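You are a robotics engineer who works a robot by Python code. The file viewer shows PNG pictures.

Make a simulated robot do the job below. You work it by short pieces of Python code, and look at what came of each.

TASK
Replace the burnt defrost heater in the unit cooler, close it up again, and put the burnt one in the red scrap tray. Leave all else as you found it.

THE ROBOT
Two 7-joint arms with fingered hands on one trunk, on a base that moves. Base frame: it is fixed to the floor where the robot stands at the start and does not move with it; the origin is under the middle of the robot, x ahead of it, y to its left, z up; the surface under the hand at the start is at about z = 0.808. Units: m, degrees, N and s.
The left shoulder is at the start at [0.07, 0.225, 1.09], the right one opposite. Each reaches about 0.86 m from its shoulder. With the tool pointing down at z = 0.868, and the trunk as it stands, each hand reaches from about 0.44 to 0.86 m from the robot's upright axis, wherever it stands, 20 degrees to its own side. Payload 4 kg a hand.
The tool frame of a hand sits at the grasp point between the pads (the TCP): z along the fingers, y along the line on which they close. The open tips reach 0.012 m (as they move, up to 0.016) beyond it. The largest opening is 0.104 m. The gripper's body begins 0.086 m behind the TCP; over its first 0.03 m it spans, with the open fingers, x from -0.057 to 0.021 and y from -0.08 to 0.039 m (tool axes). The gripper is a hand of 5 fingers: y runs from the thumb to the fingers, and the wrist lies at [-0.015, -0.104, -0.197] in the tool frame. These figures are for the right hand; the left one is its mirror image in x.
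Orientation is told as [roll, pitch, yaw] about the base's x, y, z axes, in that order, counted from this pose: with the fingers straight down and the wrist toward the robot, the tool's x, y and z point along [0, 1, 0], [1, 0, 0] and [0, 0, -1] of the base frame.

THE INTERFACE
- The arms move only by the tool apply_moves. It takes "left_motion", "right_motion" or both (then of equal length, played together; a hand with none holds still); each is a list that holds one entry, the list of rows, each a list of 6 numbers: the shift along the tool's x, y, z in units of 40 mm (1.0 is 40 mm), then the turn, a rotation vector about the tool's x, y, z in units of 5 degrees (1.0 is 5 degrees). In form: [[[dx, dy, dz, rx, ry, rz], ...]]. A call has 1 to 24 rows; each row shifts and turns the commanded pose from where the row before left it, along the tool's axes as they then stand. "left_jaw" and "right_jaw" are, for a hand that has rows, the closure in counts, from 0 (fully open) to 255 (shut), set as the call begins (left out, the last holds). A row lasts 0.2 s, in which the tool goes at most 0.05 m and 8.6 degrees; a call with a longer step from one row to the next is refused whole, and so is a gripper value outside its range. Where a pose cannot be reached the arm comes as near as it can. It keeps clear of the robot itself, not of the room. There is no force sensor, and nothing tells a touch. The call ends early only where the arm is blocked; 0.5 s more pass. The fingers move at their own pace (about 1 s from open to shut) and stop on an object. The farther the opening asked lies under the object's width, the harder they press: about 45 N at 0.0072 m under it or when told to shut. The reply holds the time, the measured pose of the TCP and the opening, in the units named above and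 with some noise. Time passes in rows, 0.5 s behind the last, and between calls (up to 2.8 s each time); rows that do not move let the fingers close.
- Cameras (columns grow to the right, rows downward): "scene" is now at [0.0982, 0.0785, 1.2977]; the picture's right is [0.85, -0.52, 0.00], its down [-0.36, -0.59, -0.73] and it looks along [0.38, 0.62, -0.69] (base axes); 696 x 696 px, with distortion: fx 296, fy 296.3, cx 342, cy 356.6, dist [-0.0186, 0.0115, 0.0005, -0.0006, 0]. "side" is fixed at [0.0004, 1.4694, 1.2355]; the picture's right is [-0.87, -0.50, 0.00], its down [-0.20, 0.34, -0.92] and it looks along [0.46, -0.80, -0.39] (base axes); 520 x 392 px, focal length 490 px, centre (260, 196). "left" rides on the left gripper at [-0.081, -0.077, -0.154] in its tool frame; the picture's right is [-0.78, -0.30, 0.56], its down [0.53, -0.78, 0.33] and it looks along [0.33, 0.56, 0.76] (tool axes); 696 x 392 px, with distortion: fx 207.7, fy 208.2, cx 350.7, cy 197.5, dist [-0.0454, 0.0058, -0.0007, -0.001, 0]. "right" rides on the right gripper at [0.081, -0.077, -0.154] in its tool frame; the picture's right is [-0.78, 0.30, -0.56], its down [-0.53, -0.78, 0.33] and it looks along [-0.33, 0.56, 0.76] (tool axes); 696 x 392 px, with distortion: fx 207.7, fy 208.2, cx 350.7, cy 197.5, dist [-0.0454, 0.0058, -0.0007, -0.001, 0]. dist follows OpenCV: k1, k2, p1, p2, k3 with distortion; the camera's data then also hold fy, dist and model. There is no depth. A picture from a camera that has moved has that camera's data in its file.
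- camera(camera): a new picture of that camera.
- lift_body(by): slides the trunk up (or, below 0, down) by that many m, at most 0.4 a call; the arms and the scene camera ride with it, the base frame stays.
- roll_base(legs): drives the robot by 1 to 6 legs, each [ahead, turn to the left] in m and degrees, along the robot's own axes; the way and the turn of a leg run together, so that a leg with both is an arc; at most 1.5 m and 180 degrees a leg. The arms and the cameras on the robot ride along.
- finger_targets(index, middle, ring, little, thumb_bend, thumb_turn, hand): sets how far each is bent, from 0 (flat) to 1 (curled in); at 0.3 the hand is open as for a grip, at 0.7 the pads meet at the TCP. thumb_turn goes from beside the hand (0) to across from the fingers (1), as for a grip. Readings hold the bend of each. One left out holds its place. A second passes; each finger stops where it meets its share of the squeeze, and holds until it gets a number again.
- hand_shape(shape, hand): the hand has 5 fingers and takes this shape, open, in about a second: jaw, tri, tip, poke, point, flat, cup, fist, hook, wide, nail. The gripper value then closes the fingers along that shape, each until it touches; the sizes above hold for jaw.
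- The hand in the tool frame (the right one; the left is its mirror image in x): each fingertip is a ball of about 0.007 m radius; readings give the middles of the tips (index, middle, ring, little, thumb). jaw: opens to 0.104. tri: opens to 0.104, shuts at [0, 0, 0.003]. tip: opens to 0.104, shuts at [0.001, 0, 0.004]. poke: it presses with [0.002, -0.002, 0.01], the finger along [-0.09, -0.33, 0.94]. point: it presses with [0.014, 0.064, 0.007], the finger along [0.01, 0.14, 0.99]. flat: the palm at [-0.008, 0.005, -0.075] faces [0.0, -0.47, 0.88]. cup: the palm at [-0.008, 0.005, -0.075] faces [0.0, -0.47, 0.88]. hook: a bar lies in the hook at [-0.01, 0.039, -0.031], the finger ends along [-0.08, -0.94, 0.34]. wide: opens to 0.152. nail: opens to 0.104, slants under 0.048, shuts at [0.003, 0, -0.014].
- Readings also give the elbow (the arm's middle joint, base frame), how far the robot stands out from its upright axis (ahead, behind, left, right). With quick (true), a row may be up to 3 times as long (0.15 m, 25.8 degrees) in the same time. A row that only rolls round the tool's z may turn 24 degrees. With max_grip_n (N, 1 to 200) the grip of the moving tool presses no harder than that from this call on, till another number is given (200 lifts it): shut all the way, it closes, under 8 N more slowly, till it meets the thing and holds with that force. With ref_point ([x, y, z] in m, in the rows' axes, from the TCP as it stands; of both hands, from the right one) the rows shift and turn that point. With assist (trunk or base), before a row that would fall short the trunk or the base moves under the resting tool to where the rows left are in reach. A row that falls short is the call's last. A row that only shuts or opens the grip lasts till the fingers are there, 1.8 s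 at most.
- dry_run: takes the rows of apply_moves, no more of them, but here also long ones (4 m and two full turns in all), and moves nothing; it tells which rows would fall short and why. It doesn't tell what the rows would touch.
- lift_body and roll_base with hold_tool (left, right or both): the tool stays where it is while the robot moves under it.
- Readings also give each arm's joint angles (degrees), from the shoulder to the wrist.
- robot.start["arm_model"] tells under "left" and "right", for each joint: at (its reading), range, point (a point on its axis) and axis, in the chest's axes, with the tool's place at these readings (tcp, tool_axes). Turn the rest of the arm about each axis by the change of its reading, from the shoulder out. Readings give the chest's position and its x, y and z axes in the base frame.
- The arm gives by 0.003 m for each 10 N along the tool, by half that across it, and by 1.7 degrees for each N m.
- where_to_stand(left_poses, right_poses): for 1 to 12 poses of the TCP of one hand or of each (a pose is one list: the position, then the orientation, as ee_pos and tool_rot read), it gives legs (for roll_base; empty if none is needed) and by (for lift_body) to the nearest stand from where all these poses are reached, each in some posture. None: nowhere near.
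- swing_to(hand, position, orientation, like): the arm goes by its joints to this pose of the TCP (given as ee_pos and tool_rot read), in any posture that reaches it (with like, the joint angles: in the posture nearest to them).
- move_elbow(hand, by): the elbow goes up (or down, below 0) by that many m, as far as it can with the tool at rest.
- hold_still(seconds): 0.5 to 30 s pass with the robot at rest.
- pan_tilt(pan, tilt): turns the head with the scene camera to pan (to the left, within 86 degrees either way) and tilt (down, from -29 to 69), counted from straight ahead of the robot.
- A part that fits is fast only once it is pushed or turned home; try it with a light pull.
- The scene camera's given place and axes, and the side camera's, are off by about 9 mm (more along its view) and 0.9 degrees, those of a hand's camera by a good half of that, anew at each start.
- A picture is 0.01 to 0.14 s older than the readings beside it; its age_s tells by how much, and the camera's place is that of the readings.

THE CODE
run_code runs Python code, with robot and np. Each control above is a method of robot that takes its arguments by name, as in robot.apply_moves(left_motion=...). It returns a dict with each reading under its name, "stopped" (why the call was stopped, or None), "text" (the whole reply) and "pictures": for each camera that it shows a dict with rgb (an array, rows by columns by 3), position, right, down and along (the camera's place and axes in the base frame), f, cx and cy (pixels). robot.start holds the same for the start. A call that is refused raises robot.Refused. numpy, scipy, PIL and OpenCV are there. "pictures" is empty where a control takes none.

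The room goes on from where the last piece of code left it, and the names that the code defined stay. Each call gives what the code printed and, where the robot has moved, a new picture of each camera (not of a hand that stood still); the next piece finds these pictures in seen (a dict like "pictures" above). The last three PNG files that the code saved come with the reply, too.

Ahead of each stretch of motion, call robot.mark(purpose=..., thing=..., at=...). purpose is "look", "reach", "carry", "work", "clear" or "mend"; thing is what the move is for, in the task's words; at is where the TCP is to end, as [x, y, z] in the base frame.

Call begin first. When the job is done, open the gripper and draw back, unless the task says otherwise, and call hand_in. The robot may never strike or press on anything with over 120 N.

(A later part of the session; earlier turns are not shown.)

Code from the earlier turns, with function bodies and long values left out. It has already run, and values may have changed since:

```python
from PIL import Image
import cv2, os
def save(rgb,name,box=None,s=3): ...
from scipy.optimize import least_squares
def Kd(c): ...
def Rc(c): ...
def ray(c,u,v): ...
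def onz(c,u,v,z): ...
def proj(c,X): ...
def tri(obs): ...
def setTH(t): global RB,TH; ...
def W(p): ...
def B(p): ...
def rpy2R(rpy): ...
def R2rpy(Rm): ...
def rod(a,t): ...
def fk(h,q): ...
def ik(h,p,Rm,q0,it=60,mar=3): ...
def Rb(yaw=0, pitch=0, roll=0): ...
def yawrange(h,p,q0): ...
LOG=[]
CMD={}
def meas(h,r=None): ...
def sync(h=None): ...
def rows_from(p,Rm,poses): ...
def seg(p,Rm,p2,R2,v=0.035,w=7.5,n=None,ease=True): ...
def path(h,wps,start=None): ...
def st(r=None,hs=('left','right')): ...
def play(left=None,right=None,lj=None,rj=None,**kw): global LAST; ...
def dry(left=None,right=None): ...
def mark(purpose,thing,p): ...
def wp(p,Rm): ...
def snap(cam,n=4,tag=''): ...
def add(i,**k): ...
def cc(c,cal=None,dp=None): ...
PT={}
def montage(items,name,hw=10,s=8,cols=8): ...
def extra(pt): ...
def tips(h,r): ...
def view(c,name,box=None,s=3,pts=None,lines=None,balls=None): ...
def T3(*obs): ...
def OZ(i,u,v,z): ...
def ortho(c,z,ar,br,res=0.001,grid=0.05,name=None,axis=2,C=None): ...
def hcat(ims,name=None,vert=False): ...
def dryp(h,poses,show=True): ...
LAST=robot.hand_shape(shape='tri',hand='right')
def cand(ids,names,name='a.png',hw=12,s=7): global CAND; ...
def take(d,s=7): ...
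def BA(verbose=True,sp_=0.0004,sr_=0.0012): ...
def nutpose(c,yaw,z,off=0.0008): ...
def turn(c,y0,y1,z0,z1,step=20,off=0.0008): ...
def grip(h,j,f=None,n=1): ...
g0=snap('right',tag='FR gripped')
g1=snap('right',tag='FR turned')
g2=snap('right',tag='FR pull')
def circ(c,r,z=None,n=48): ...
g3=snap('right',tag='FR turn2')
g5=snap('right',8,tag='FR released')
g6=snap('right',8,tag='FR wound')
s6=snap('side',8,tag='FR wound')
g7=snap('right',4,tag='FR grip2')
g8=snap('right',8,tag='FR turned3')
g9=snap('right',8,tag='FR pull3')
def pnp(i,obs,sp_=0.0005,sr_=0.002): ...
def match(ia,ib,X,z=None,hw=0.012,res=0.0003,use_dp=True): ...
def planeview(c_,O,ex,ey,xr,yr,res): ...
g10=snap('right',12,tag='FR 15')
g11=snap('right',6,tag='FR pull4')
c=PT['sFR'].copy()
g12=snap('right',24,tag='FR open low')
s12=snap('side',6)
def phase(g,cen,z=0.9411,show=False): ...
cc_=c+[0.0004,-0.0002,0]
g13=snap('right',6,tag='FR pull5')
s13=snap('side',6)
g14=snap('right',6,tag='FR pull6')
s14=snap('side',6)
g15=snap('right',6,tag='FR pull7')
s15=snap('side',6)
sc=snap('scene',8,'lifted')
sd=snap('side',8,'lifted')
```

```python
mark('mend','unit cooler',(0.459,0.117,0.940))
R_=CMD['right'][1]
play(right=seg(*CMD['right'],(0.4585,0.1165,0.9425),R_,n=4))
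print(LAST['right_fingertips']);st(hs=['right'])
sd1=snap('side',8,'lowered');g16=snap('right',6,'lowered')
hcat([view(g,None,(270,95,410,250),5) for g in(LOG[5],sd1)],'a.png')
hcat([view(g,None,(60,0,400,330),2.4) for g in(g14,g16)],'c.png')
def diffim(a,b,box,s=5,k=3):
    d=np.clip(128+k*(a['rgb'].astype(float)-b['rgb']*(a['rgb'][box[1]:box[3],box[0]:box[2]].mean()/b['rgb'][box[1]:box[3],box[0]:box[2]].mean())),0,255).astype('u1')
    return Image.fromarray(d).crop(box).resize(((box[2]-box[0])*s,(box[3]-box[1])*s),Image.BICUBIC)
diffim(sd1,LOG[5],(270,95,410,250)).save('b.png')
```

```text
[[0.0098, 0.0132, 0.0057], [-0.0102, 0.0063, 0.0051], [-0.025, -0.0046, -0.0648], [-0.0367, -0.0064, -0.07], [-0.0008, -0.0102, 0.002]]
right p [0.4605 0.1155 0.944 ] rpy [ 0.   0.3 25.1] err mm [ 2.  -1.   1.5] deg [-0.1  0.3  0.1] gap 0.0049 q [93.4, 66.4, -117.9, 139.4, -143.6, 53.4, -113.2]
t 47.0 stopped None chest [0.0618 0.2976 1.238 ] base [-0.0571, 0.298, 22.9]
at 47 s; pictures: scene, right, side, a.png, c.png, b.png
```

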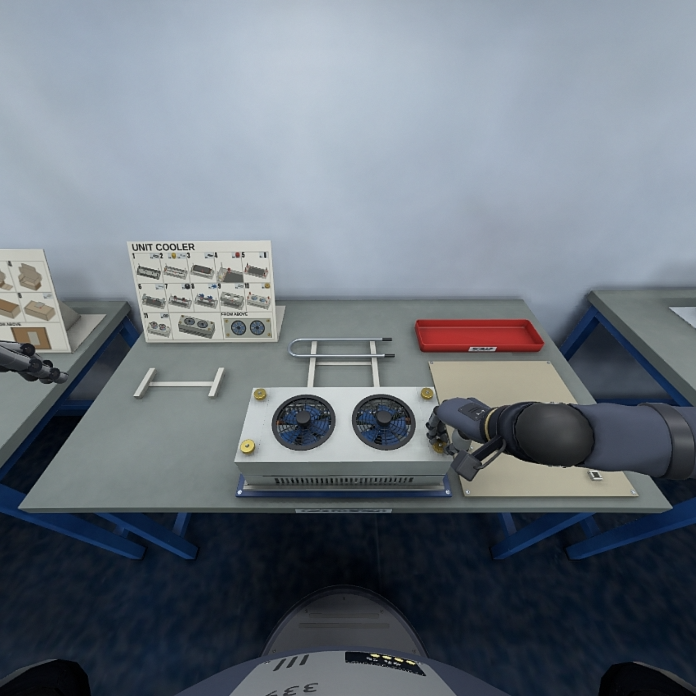

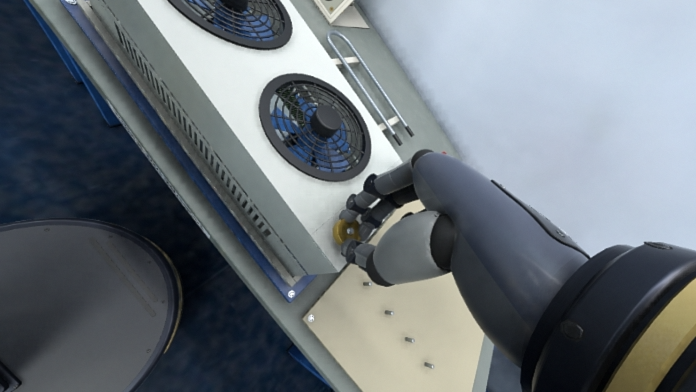

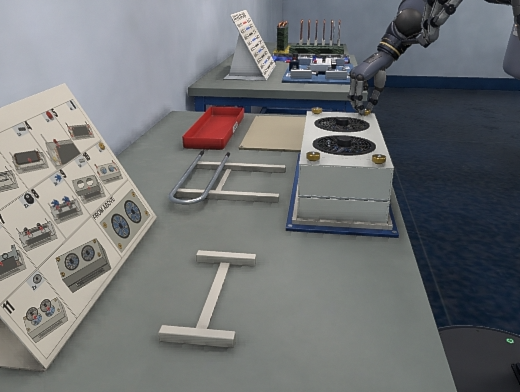

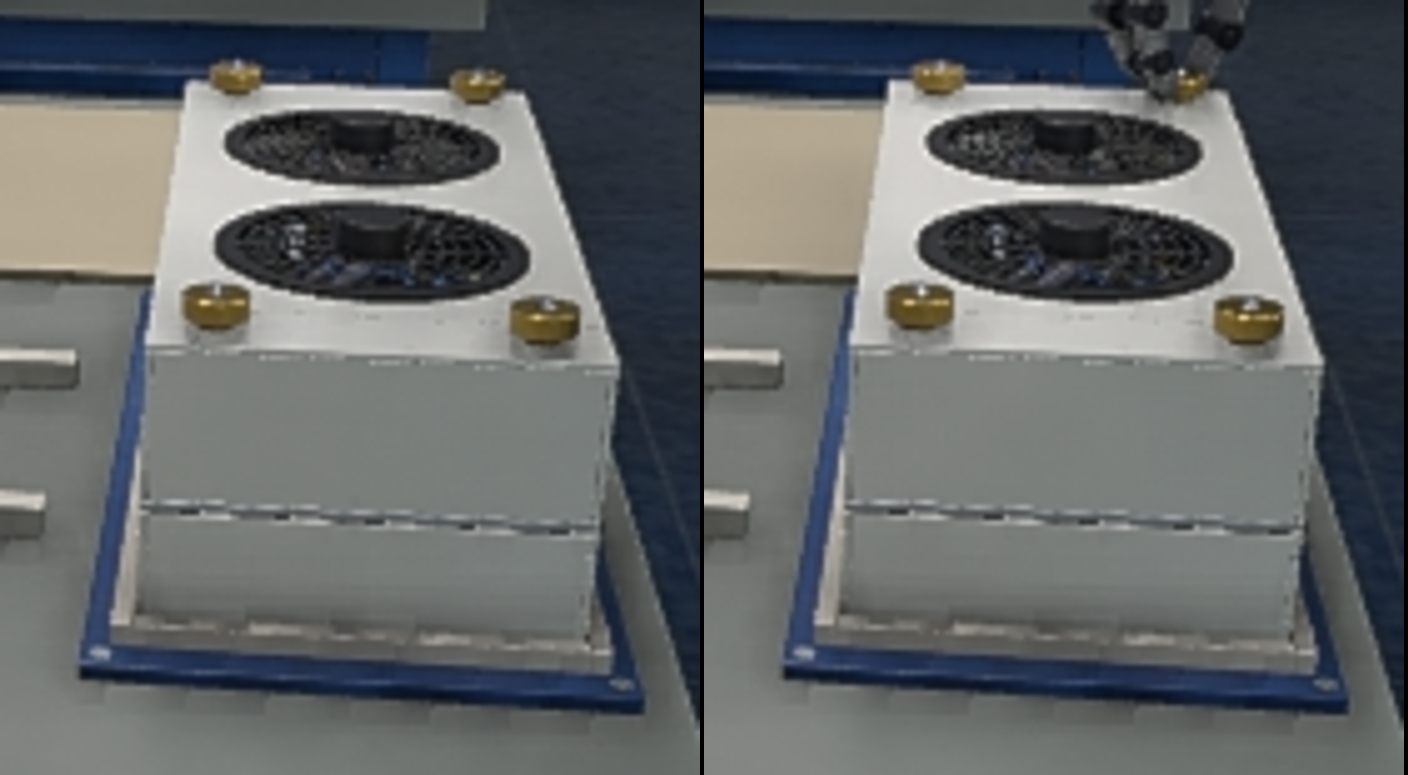

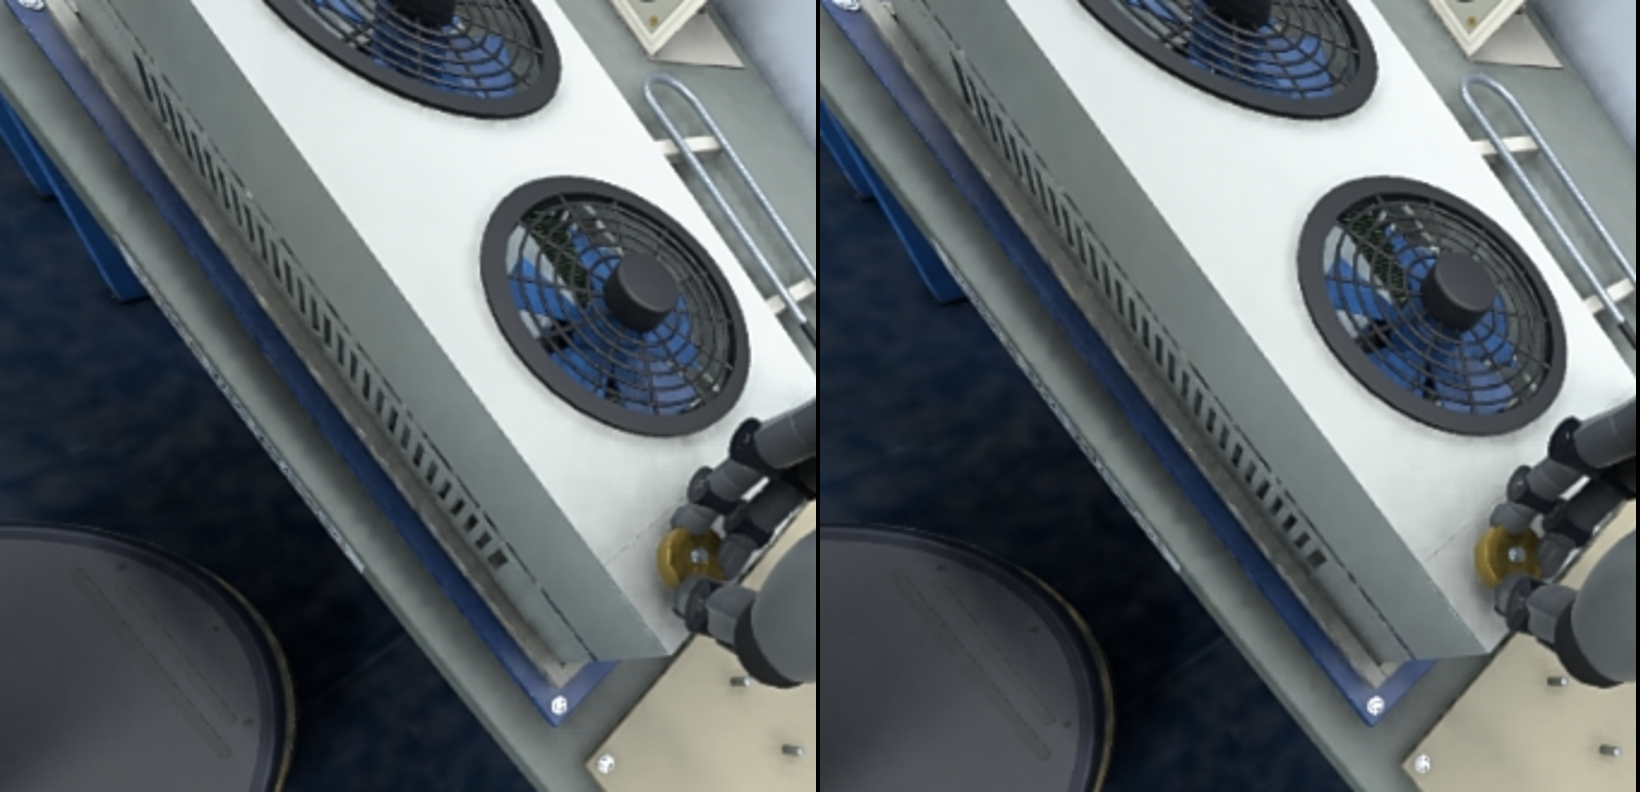

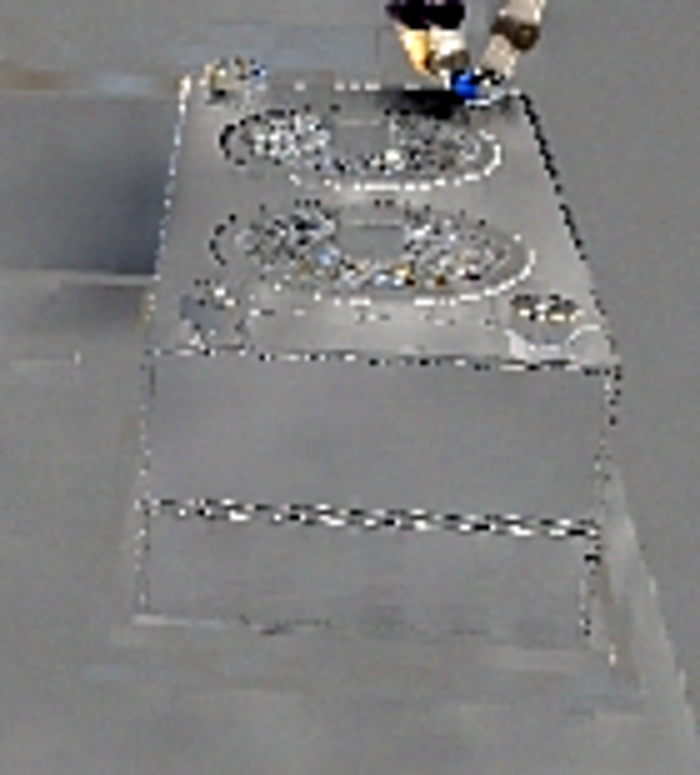

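```python
play(right=seg(*CMD['right'],(0.4570,0.1165,0.9375),R_,n=3))
print(LAST['right_fingertips']);st(hs=['right'])
sd2=snap('side',8,'pressed')
hcat([diffim(g,LOG[5],(270,95,410,250),s=4) for g in (s12,s14,sd2)],'b.png')
```

```text
[[0.0098, 0.0132, 0.0057], [-0.0101, 0.0068, 0.0042], [-0.025, -0.0046, -0.0648], [-0.0367, -0.0064, -0.07], [-0.0018, -0.0097, 0.0022]]
right p [0.4595 0.1153 0.9429] rpy [-0.3 -0.2 25.1] err mm [ 2.5 -1.2  5.4] deg [-0.2 -0.3  0.1] gap 0.005 q [92.9, 66.5, -117.8, 139.6, -144.8, 53.4, -112.8]
t 47.8 stopped None chest [0.0623 0.2983 1.2383] base [-0.0571, 0.298, 22.9]
at 48 s; pictures: scene, side, b.png
```

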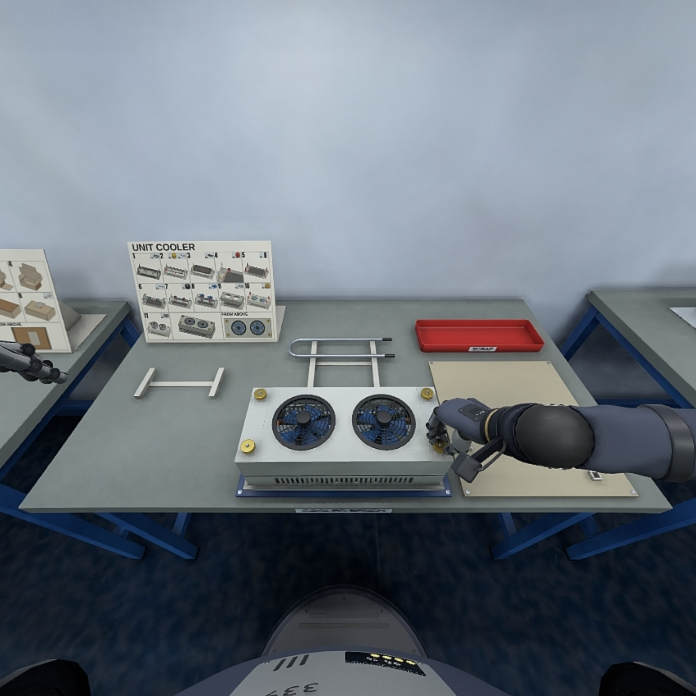

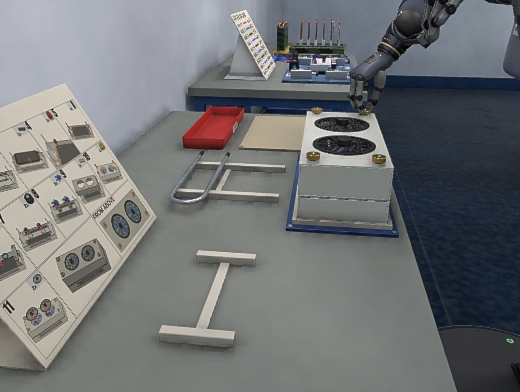

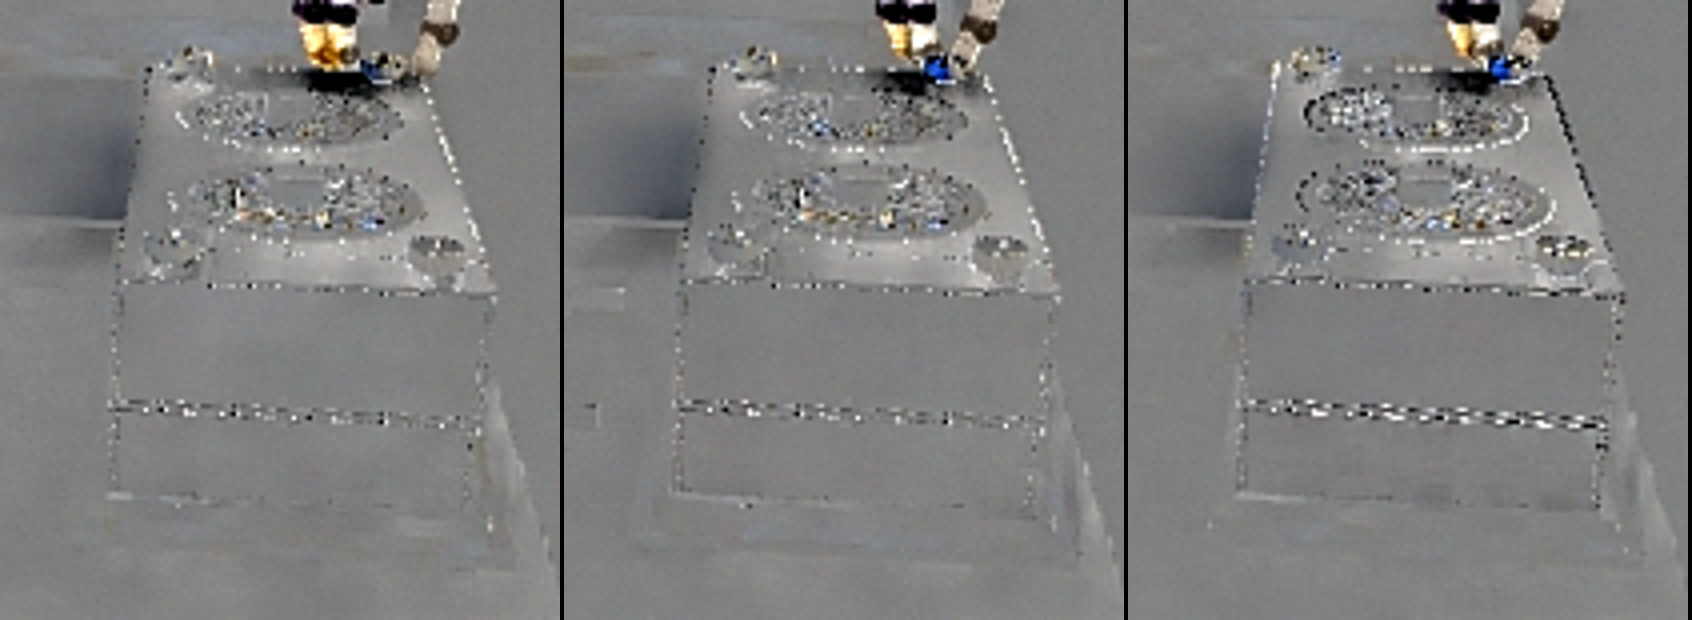

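```python
def shift2(a,b,box):
    A=a['rgb'][box[1]:box[3],box[0]:box[2]].astype('f4').mean(2);Bm=b['rgb'][box[1]:box[3],box[0]:box[2]].astype('f4').mean(2)
    Wm=np.eye(2,3,dtype='f4');v,Wm=cv2.findTransformECC(A,Bm,Wm,cv2.MOTION_TRANSLATION,(3,100,1e-6),None,3)
    return Wm[:,2].round(2)
for g in LOG:
    if g['cam']=='side': print(g['id'],g['tag'],g['r']['t'],shift2(LOG[5],g,(311,119,345,135)),shift2(LOG[5],g,(303,148,390,172)),np.round((meas('right',g['r'])[0]-g['cmd']['right'][0])*1000,1))
```

```text
1 start 0.0 [0.09 0.03] [-0.04 -0.09] [0. 0. 0.]
5 stand 13.8 [ 0. -0.] [0. 0.] [0. 0. 0.]
12 FR gripped 21.1 [-0.14 -0.13] [-0.01 -0.07] [ 1.6 -0.3  1.2]
14 FR turned 22.4 [-0.12 -0.1 ] [-0.06 -0.07] [-0.5  2.  -0.7]
16 FR pull 23.5 [-0.08 -0.07] [-0.04 -0.07] [ 0.9 -0.1 -0.8]
18 FR turn2 25.6 [-0.   -0.08] [-0.01 -0.08] [0.3 1.1 1.3]
20 FR pull2 26.3 [-0.02 -0.07] [-0.01 -0.07] [ 0.3  1.  -3.2]
22 FR released 27.4 [-0.02 -0.04] [-0.03 -0.08] [0.1 1.7 0.4]
24 FR wound 29.5 [-0.07 -0.08] [-0.01 -0.09] [ 1.5 -0.4  1. ]
27 FR turned3 33.9 [-0.01 -0.05] [-0.01 -0.08] [0.3 1.8 0.8]
29 FR pull3 34.8 [-0.01 -0.05] [-0.03 -0.08] [ 0.6  2.2 -2.7]
30 card 34.8 [-0.01 -0.05] [-0.04 -0.08] [ 0.6  2.2 -2.7]
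33  37.4 [ 0.11 -0.1 ] [ 0.06 -0.08] [2.3 2.5 0.2]
35  39.8 [ 0.12 -0.07] [ 0.01 -0.11] [-0.4 -0.   1.1]
37  42.3 [ 0.12 -0.08] [ 0.02 -0.12] [ 1.2 -1.4 -0.3]
39  43.9 [ 0.11 -0.09] [ 0.04 -0.11] [-0.3 -2.4 -6.4]
41  45.6 [-0.28 -2.11] [-0.07 -0.29] [1.2 0.8 0.1]
43 lifted 45.6 [-0.29 -2.12] [-0.08 -0.3 ] [1.2 0.8 0.1]
44 lowered 47.0 [-0.34 -0.21] [-0.13 -0.19] [ 2.  -1.   1.5]
46 pressed 47.8 [-0.31 -0.2 ] [-0.1  -0.18] [ 2.5 -1.2  5.4]
at 48 s; pictures: none, as the robot has not moved
```

```python
def yel(g,box):
    x=g['rgb'][box[1]:box[3],box[0]:box[2]].astype(float)
    y=(x[...,0]*0.6+x[...,1]*0.4-x[...,2])
    return y
for i in (1,5,24,33,35):
    o=[]
    for box in((357,103,375,119),(309,102,326,118)):
        y=np.clip(yel(LOG[i],box)-8,0,None);Y,X=np.mgrid[box[1]:box[3],box[0]:box[2]]
        o.append(((y*X).sum()/y.sum(),(y*Y).sum()/y.sum(),y.sum()))
    print(i,np.round(o,2).tolist())
    print('   ',LOG[i]['rgb'][106:118,362:369].astype(float).mean(1)[:,2].round(0),LOG[i]['rgb'][104:116,314:321].astype(float).mean(1)[:,2].round(0))
hcat([view(LOG[i],None,(355,101,377,121),16) for i in (1,5,24,33,35)],'a.png')
```

```text
1 [[364.94, 112.16, 1787.0], [316.97, 110.59, 1897.2]]
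    [ 54.  53.  51.  93. 103.  95.  39.  45.  61.  69. 154. 168.] [ 58.  56.  53.  90. 105.  97.  58.  46.  60.  69. 140. 174.]
5 [[364.91, 112.14, 1659.6], [316.92, 110.6, 1728.8]]
    [ 55.  54.  53.  85.  84.  92.  37.  43.  58.  66. 147. 158.] [ 60.  58.  56.  91. 103.  94.  55.  43.  56.  66. 134. 158.]
24 [[365.3, 111.94, 1713.4], [316.88, 110.54, 1790.8]]
    [ 53.  53.  48.  68.  57.  89.  30.  37.  49.  54. 115. 133.] [ 60.  59.  56.  90. 103. 104.  56.  43.  57.  65. 136. 161.]
33 [[365.07, 112.01, 1791.8], [316.97, 110.56, 1771.8]]
    [ 78.  69.  65.  45.  40.  76.  39.  47.  56.  74. 123. 143.] [ 64.  63.  58.  83.  97.  92.  55.  46.  60.  65. 133. 167.]
35 [[365.66, 111.89, 1565.8], [317.0, 110.52, 1819.8]]
    [ 54.  53.  49.  62.  57.  72.  30.  38.  45.  71. 121. 133.] [ 65.  64.  59.  85. 100. 100.  54.  46.  60.  63. 131. 168.]
at 48 s; pictures: a.png
```

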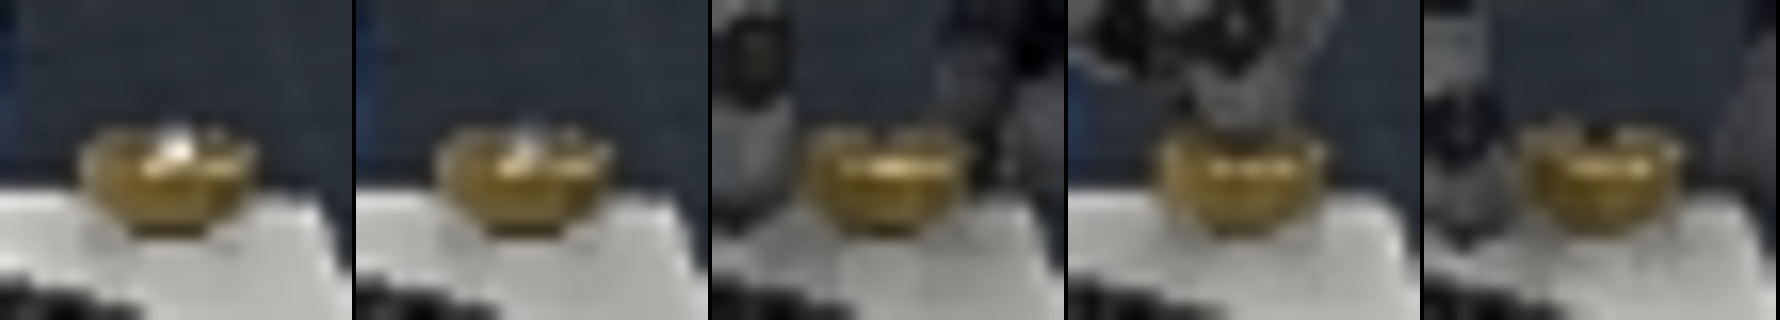

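```python
ids=(1,5,24,33,35,46)
hcat([hcat([view(LOG[i],None,(355,103,377,119),12) for i in ids]),hcat([view(LOG[i],None,(306,102,328,118),12) for i in ids])],'a.png',vert=True)
# facet phase by silhouette fit
from scipy.spatial import ConvexHull
from scipy.ndimage import gaussian_filter
def sil(C,cx,cy,ph,Rn,box,z0=0.932,z1=0.941,S=6):
    t=np.radians(ph+30*np.arange(12));ring=np.c_[cx+Rn*np.cos(t),cy+Rn*np.sin(t)]
    uv=proj(C,np.r_[np.c_[ring,np.full(12,z0)],np.c_[ring,np.full(12,z1)]])
    eq=ConvexHull(uv).equations
    Y,X=np.mgrid[box[1]:box[3],box[0]:box[2]]
    return (X[...,None]*eq[:,0]+Y[...,None]*eq[:,1]+eq[:,2]).max(-1)
def edgepts(g,cen,n=180):
    C=cc(g);uv0=proj(C,[cen[0],cen[1],0.9365])[0]
    x=g['rgb'].astype('f4');ch=(x[...,0]*0.5+x[...,1]*0.5-x[...,2])/(x.sum(2)/3+20);lum=x.mean(2)
    th=np.linspace(0,2*np.pi,n,endpoint=False);rr=np.arange(6,24,0.05)
    U=(uv0[0]+rr[None]*np.cos(th[:,None])).astype('f4');V=(uv0[1]+rr[None]*np.sin(th[:,None])).astype('f4')
    b=cv2.remap(x[...,2],U,V,cv2.INTER_CUBIC);cm=cv2.remap(ch,U,V,cv2.INTER_CUBIC)
    out=[]
    for k in range(n):
        j=np.where(cm[k]>0.25)[0]
        if not len(j):continue
        j=j[-1];lo=max(j-40,0);hi=min(j+40,len(rr)-1)
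        gr=np.gradient(gaussian_filter(b[k],6))[lo:hi]
        if gr.max()*20<12:continue
        w=np.clip(gr-gr.max()*0.5,0,None);r=(w*rr[lo:hi]).sum()/w.sum()
        out.append((uv0[0]+r*np.cos(th[k]),uv0[1]+r*np.sin(th[k])))
    return np.array(out)
def fitphase(g,cen):
    C=cc(g);E=edgepts(g,cen);o=[]
    for ph in range(0,30,3):
        def f(x):
            t=np.radians(ph+30*np.arange(12));ring=np.c_[cen[0]+x[0]+x[2]*np.cos(t),cen[1]+x[1]+x[2]*np.sin(t)]
            uv=proj(C,np.r_[np.c_[ring,np.full(12,0.941-x[3])],np.c_[ring,np.full(12,0.941)]])
            eq=ConvexHull(uv).equations
            return (E@eq[:,:2].T+eq[:,2]).max(1)
        s=least_squares(f,[0,0,0.013,0.008],loss='cauchy',f_scale=0.25,x_scale=1e-3);o.append(s.cost)
    print(g['id'],g['tag'],len(E),np.round(o,2),'best',3*int(np.argmin(o)))
for g in (LOG[8],LOG[9],g0,g1,g2,g3,g5,g6,g7,g8,g9,g10,g11,g12,g13,g14,g16): fitphase(g,PT['sFR'])
for g in (LOG[8],g1,g2): fitphase(g,PT['sBR'])
```

```text
8 to FR 180 [1.16 1.39 1.74 2.08 2.3  2.37 2.1  1.75 1.42 1.16] best 0
9 over FR 180 [4.16 4.15 4.24 4.24 4.22 4.31 4.45 4.56 4.56 4.39] best 3
11 FR gripped 158 [7.64 7.99 8.25 8.2  8.03 7.77 7.64 7.63 7.67 7.61] best 27
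13 FR turned 116 [9.1  8.88 9.37 8.52 8.49 8.64 8.87 9.05 9.18 9.23] best 12
15 FR pull 166 [14.29 14.35 14.56 14.68 14.72 14.7  14.65 14.58 14.49 14.35] best 0
17 FR turn2 124 [7.29 7.32 7.45 7.58 7.69 7.77 7.75 7.69 7.61 7.43] best 0
21 FR released 152 [4.49 4.57 4.91 5.25 5.42 5.31 5.31 5.17 4.92 4.67] best 0
23 FR wound 180 [5.2  5.2  5.51 5.93 6.24 6.22 6.01 5.76 5.58 5.34] best 0
25 FR grip2 137 [4.84 5.   5.36 5.62 5.8  5.94 5.98 5.83 5.49 5.06] best 0
26 FR turned3 138 [8.79 8.9  9.09 9.29 9.38 9.34 9.22 9.08 8.91 8.8 ] best 0
28 FR pull3 146 [ 9.19  9.49  9.78 10.   10.11 10.05  9.85  9.55  9.23  9.06] best 27
31 FR 15 142 [9.01 9.13 9.02 8.7  8.35 8.05 7.86 7.95 8.23 8.66] best 18
32 FR pull4 128 [6.09 5.8  5.74 5.97 6.37 5.38 5.63 6.99 6.77 6.45] best 15
34 FR open low 125 [3.57 3.17 2.71 2.47 2.63 3.04 3.45 3.67 3.8  3.76] best 9
36 FR pull5 156 [11.35 13.13 13.36 13.52 13.62 13.61 13.51 13.41 11.06 11.22] best 24
38 FR pull6 146 [11.85 11.72 11.69 11.9  12.13 12.24 12.24 12.24 12.15 11.99] best 6
45 lowered 149 [12.19 12.17 12.07 12.06 12.15 12.29 12.26 12.27 12.27 12.24] best 9
8 to FR 160 [1.66 1.77 2.01 2.24 2.3  2.14 1.99 1.86 1.75 1.68] best 0
13 FR turned 180 [1.92 2.02 2.67 3.32 3.8  4.06 4.11 3.88 3.21 2.47] best 0
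15 FR pull 180 [2.06 1.99 2.55 3.2  3.77 4.16 4.33 4.14 3.48 2.69] best 3
at 48 s; pictures: a.png
```

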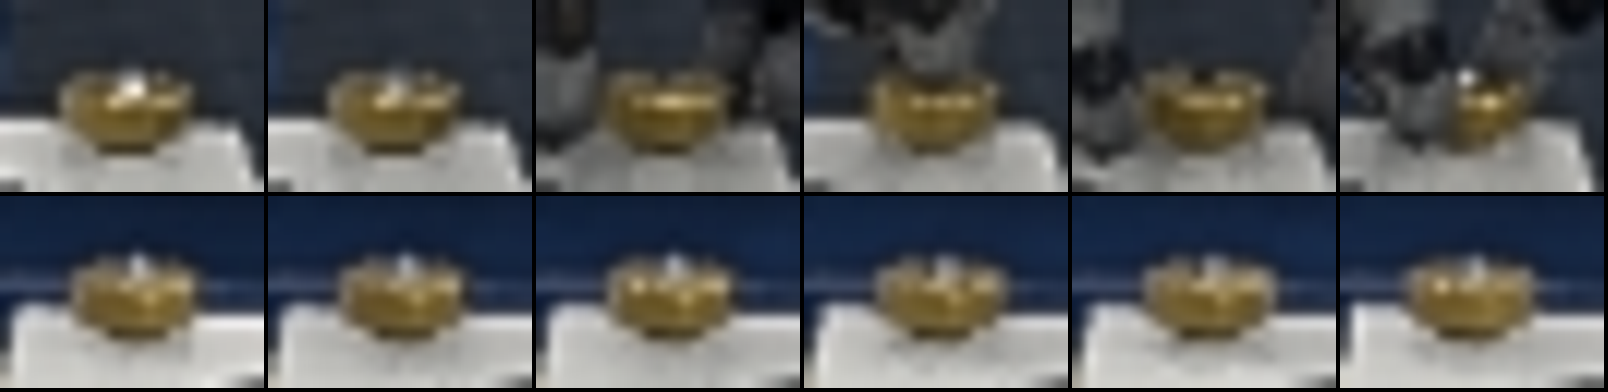

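```python
mark('work','front right cover nut',c)
cc_=c+[-0.0003,-0.0007,0]
play(right=[((0.4585,0.1165,0.941),R_)]*2+[nutpose(cc_,25,0.941)],rj=158)
st(hs=['right'])
play(right=turn(cc_,25,-140,0.941,0.9405,step=23.6))
st(hs=['right'])
g17=snap('right',12,tag='FR wound2');s17=snap('side',12)
fitphase(g17,c)
hcat([ortho(g,0.941,(c[0]-0.02,c[0]+0.02),(c[1]-0.02,c[1]+0.02),res=0.00008,grid=0) for g in (g6,g17)],'a.png')
grip('right',255,8,n=3)
print(LAST['right_fingertips'],LAST['right_finger_gap'],LAST['t'])
play(right=turn(cc_,-140,40,0.9405,0.9425,step=20))
print(LAST['right_fingertips']);st(hs=['right'])
g18=snap('right',12,tag='FR turned4');s18=snap('side',12)
fitphase(g18,c)
hcat([ortho(g,0.941,(c[0]-0.02,c[0]+0.02),(c[1]-0.02,c[1]+0.02),res=0.00008,grid=0) for g in (g5,g9,g18)],'b.png')
```

```text
right p [0.4583 0.1172 0.9403] rpy [-0.2  0.  25.3] err mm [ 0.  -1.1 -0.7] deg [-0.2 -0.1  0.3] gap 0.041 q [92.4, 66.2, -117.8, 139.5, -145.0, 53.5, -112.5]
t 49.5 stopped None chest [0.0604 0.2979 1.2392] base [-0.0571, 0.298, 22.9]
right p [0.4598 0.119  0.9403] rpy [   0.4   -0.1 -140.4] err mm [ 0.1 -0.1 -0.2] deg [-0.4 -0.2 -0.4] gap 0.041 q [96.0, 28.6, -115.9, 102.9, -70.4, 98.3, 30.8]
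t 51.6 stopped None chest [0.0609 0.2994 1.2384] base [-0.0571, 0.298, 22.9]
47 FR wound2 173 [5.6  5.26 5.16 5.38 5.83 6.18 6.32 6.34 6.25 5.96] best 6
[[0.0087, 0.0163, 0.0039], [-0.0095, 0.0137, 0.0041], [-0.0248, -0.0066, -0.055], [-0.0362, -0.0091, -0.0621], [-0.0003, -0.0195, 0.0028]] 0.0193 52.7
[[0.0099, 0.013, 0.0044], [-0.0093, 0.0097, 0.0045], [-0.0262, -0.0045, -0.0668], [-0.0364, -0.0059, -0.0711], [0.0009, -0.0121, 0.0033]]
right p [0.4596 0.1171 0.9416] rpy [-0.8  0.3 40.3] err mm [ 1.2 -1.  -0.9] deg [-0.8 -0.3  0.3] gap 0.0094 q [103.1, 66.5, -128.4, 136.0, -135.7, 39.6, -131.3]
t 55.0 stopped None chest [0.0622 0.2983 1.2377] base [-0.0571, 0.298, 22.9]
49 FR turned4 104 [5.99 6.11 6.05 5.88 5.75 5.65 5.54 5.5  5.55 5.74] best 21
at 55 s; pictures: scene, right, side, a.png, b.png
```

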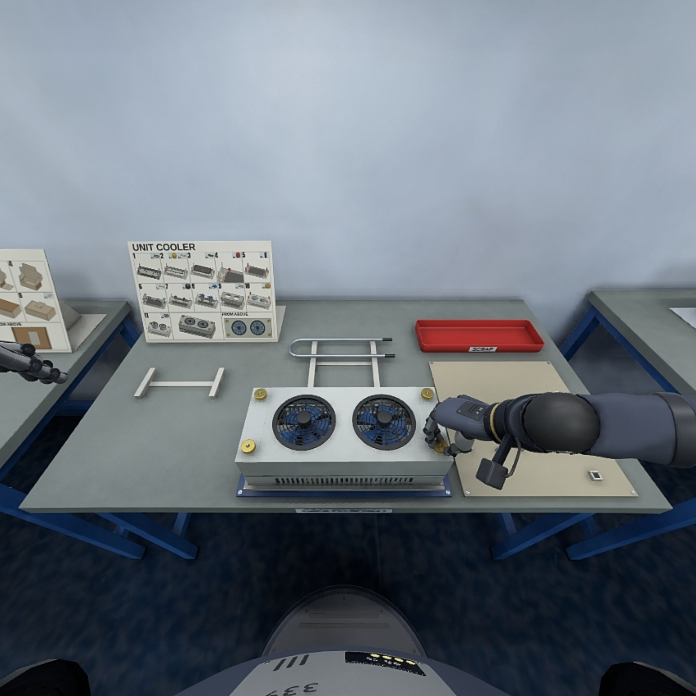

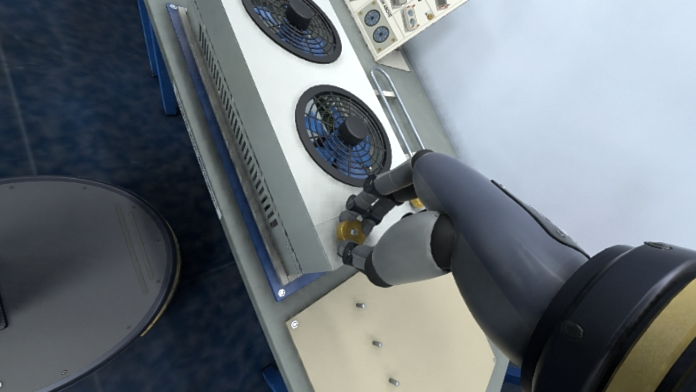

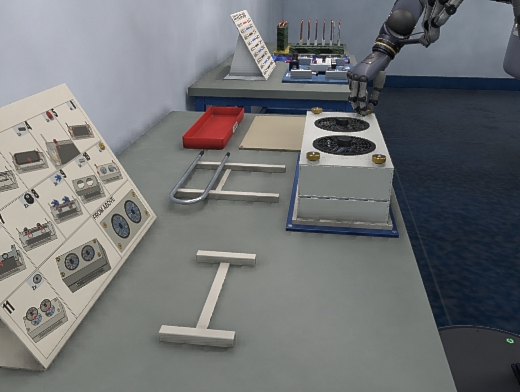

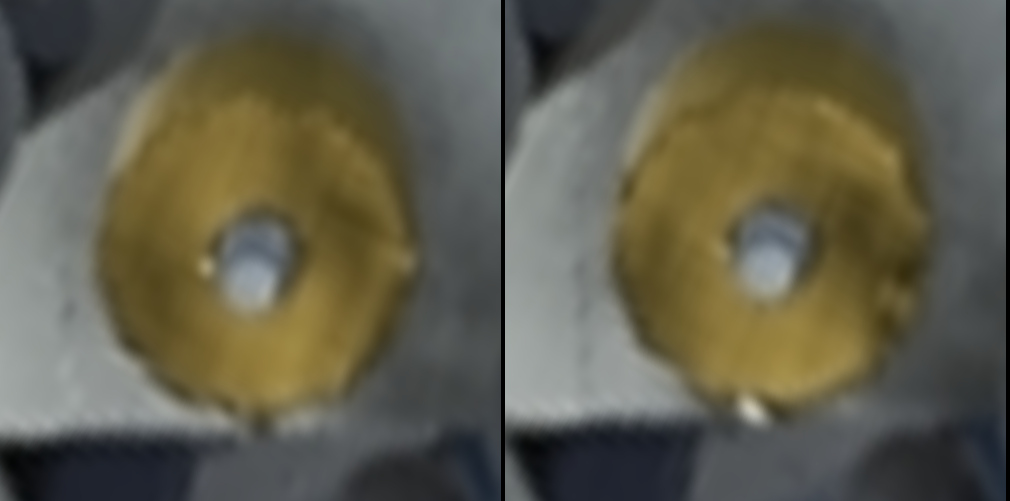

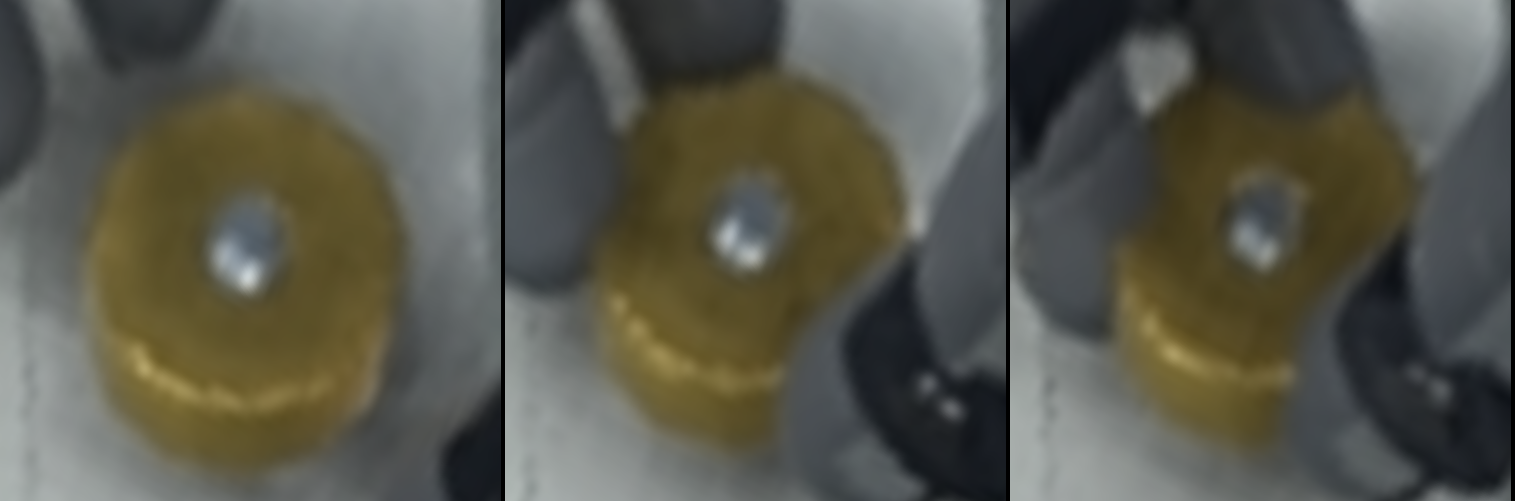

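```python
play(right=[nutpose(cc_,40,z) for z in(0.944,0.9455)])
print(LAST['right_fingertips']);st(hs=['right'])
g19=snap('right',12,tag='FR pull8');s19=snap('side',12)
hcat([ortho(g,0.941,(c[0]-0.02,c[0]+0.02),(c[1]-0.02,c[1]+0.02),res=0.00008,grid=0) for g in (g9,g18,g19)],'b.png')
hcat([view(g,None,(340,85,395,130),9,pts=[c]) for g in(s17,s18,s19)],'a.png')
print(shift2(LOG[5],s19,(311,119,345,135)))
```

```text
[[0.0099, 0.013, 0.0044], [-0.0092, 0.0107, 0.0042], [-0.0262, -0.0045, -0.0668], [-0.0364, -0.0059, -0.0711], [0.0009, -0.0121, 0.0033]]
right p [0.46   0.117  0.9413] rpy [-0.5  0.2 40.7] err mm [ 1.6 -1.1 -4.2] deg [-0.5 -0.2  0.7] gap 0.0088 q [99.4, 67.8, -124.3, 135.8, -134.2, 40.2, -134.3]
t 55.9 stopped None chest [0.0627 0.2976 1.2419] base [-0.0571, 0.298, 22.9]
[-0.28 -0.18]
at 56 s; pictures: scene, side, b.png, a.png
```

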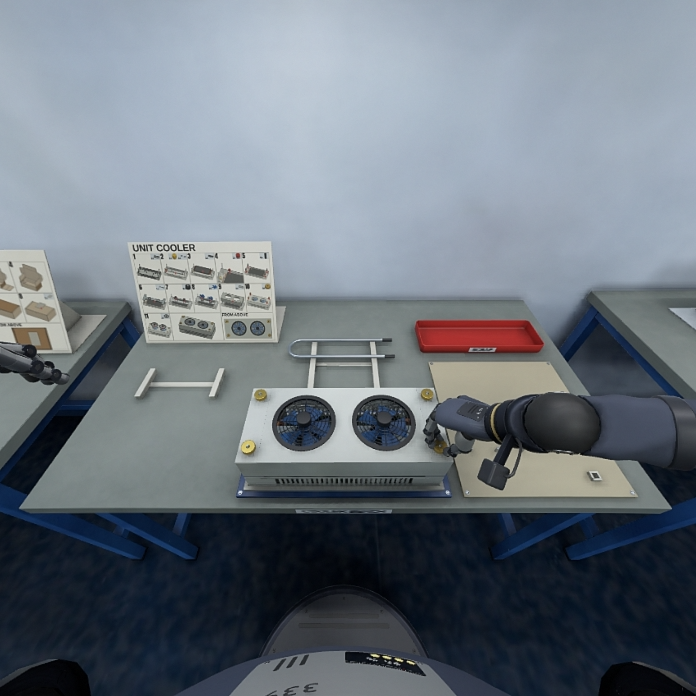

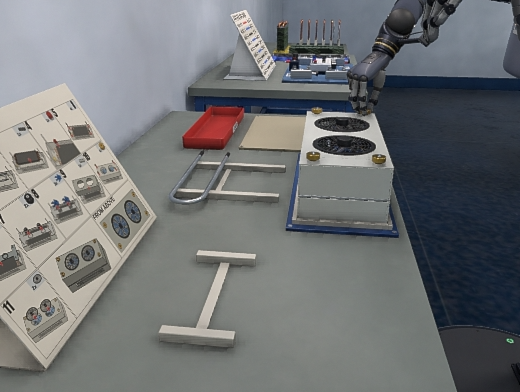

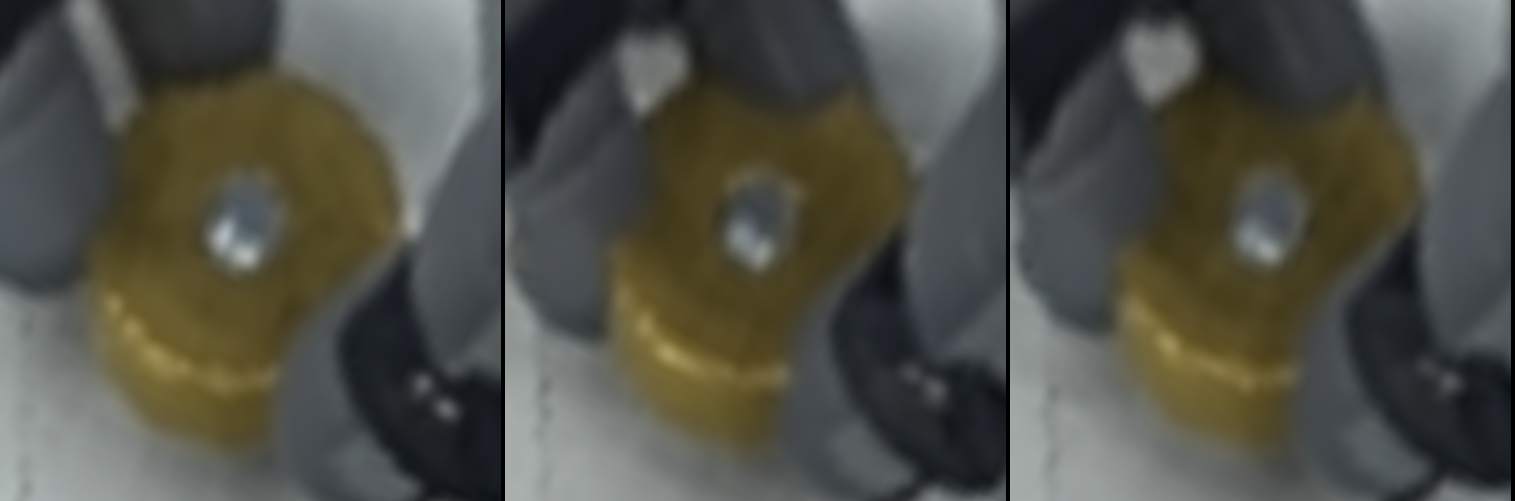

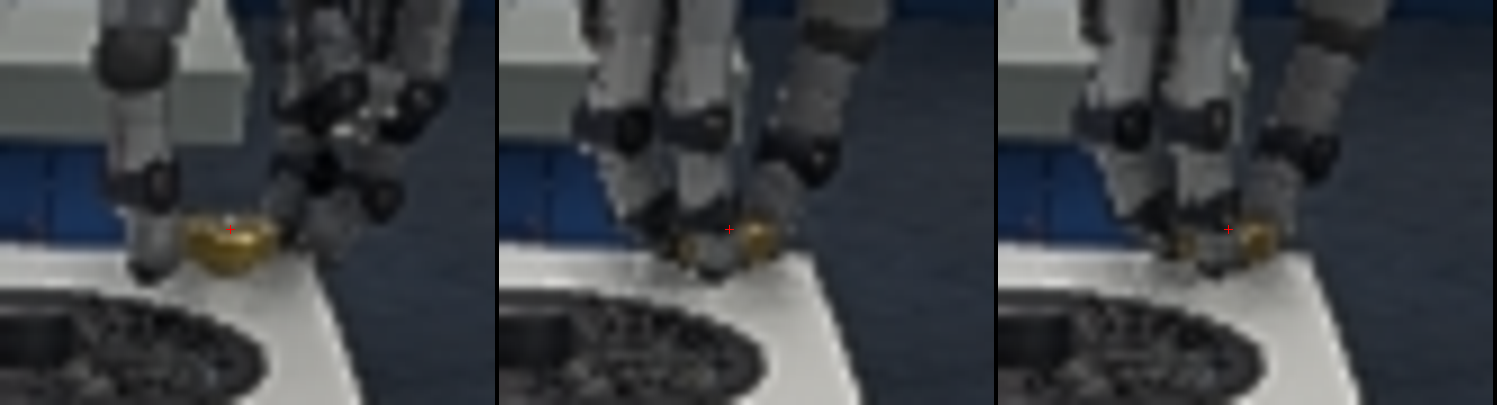

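```python
play(right=[nutpose(cc_,40,0.9415)]*3,rj=158)
st(hs=['right'])
g20=snap('right',16,tag='FR released3')
cc_=c+[0.0003,-0.0003,0]
play(right=turn(cc_,40,-140,0.9415,0.9407,step=23.6))
st(hs=['right'])
g21=snap('right',16,tag='FR wound3');s21=snap('side',16)
fitphase(g20,c);fitphase(g21,c)
hcat([hcat([ortho(g,0.941,(c[0]-0.017,c[0]+0.017),(c[1]-0.017,c[1]+0.017),res=0.00007,grid=0) for g in gs]) for gs in((g6,g17,g21),(g5,g20))],'a.png',vert=True)
for g in (LOG[5],s6,s17,s21): 
    v=g['rgb'][106:119,362:368].astype(float).mean(1)[:,2];print((v/v[-1]).round(2))
```

```text
right p [0.4581 0.1168 0.9419] rpy [-0.2  0.3 40.3] err mm [-0.3 -1.3  0.4] deg [-0.3  0.1  0.3] gap 0.0406 q [99.0, 67.7, -124.1, 135.6, -134.1, 40.0, -133.9]
t 57.4 stopped None chest [0.0604 0.2984 1.2415] base [-0.0571, 0.298, 22.9]
right p [0.4614 0.1192 0.9409] rpy [   0.2    0.  -140.2] err mm [ 1.1 -0.3  0.2] deg [-0.2 -0.1 -0.2] gap 0.0405 q [95.9, 28.4, -115.7, 102.5, -70.4, 98.6, 30.7]
t 59.5 stopped None chest [0.061  0.2988 1.2391] base [-0.0571, 0.298, 22.9]
53 FR released3 144 [4.84 4.84 5.   5.14 5.23 5.26 5.4  5.42 5.3  5.02] best 3
54 FR wound3 177 [5.44 5.32 5.35 5.59 5.84 5.94 5.9  5.84 5.76 5.57] best 3
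[0.34 0.33 0.32 0.52 0.53 0.54 0.23 0.27 0.36 0.34 0.91 0.97 1.  ]
[0.38 0.38 0.34 0.49 0.42 0.63 0.21 0.27 0.35 0.35 0.83 0.96 1.  ]
[0.4  0.38 0.41 0.59 0.46 0.53 0.2  0.25 0.3  0.49 0.84 0.97 1.  ]
[0.39 0.36 0.46 0.58 0.62 0.34 0.24 0.33 0.28 0.53 0.83 0.96 1.  ]
at 59 s; pictures: scene, right, side, a.png
```

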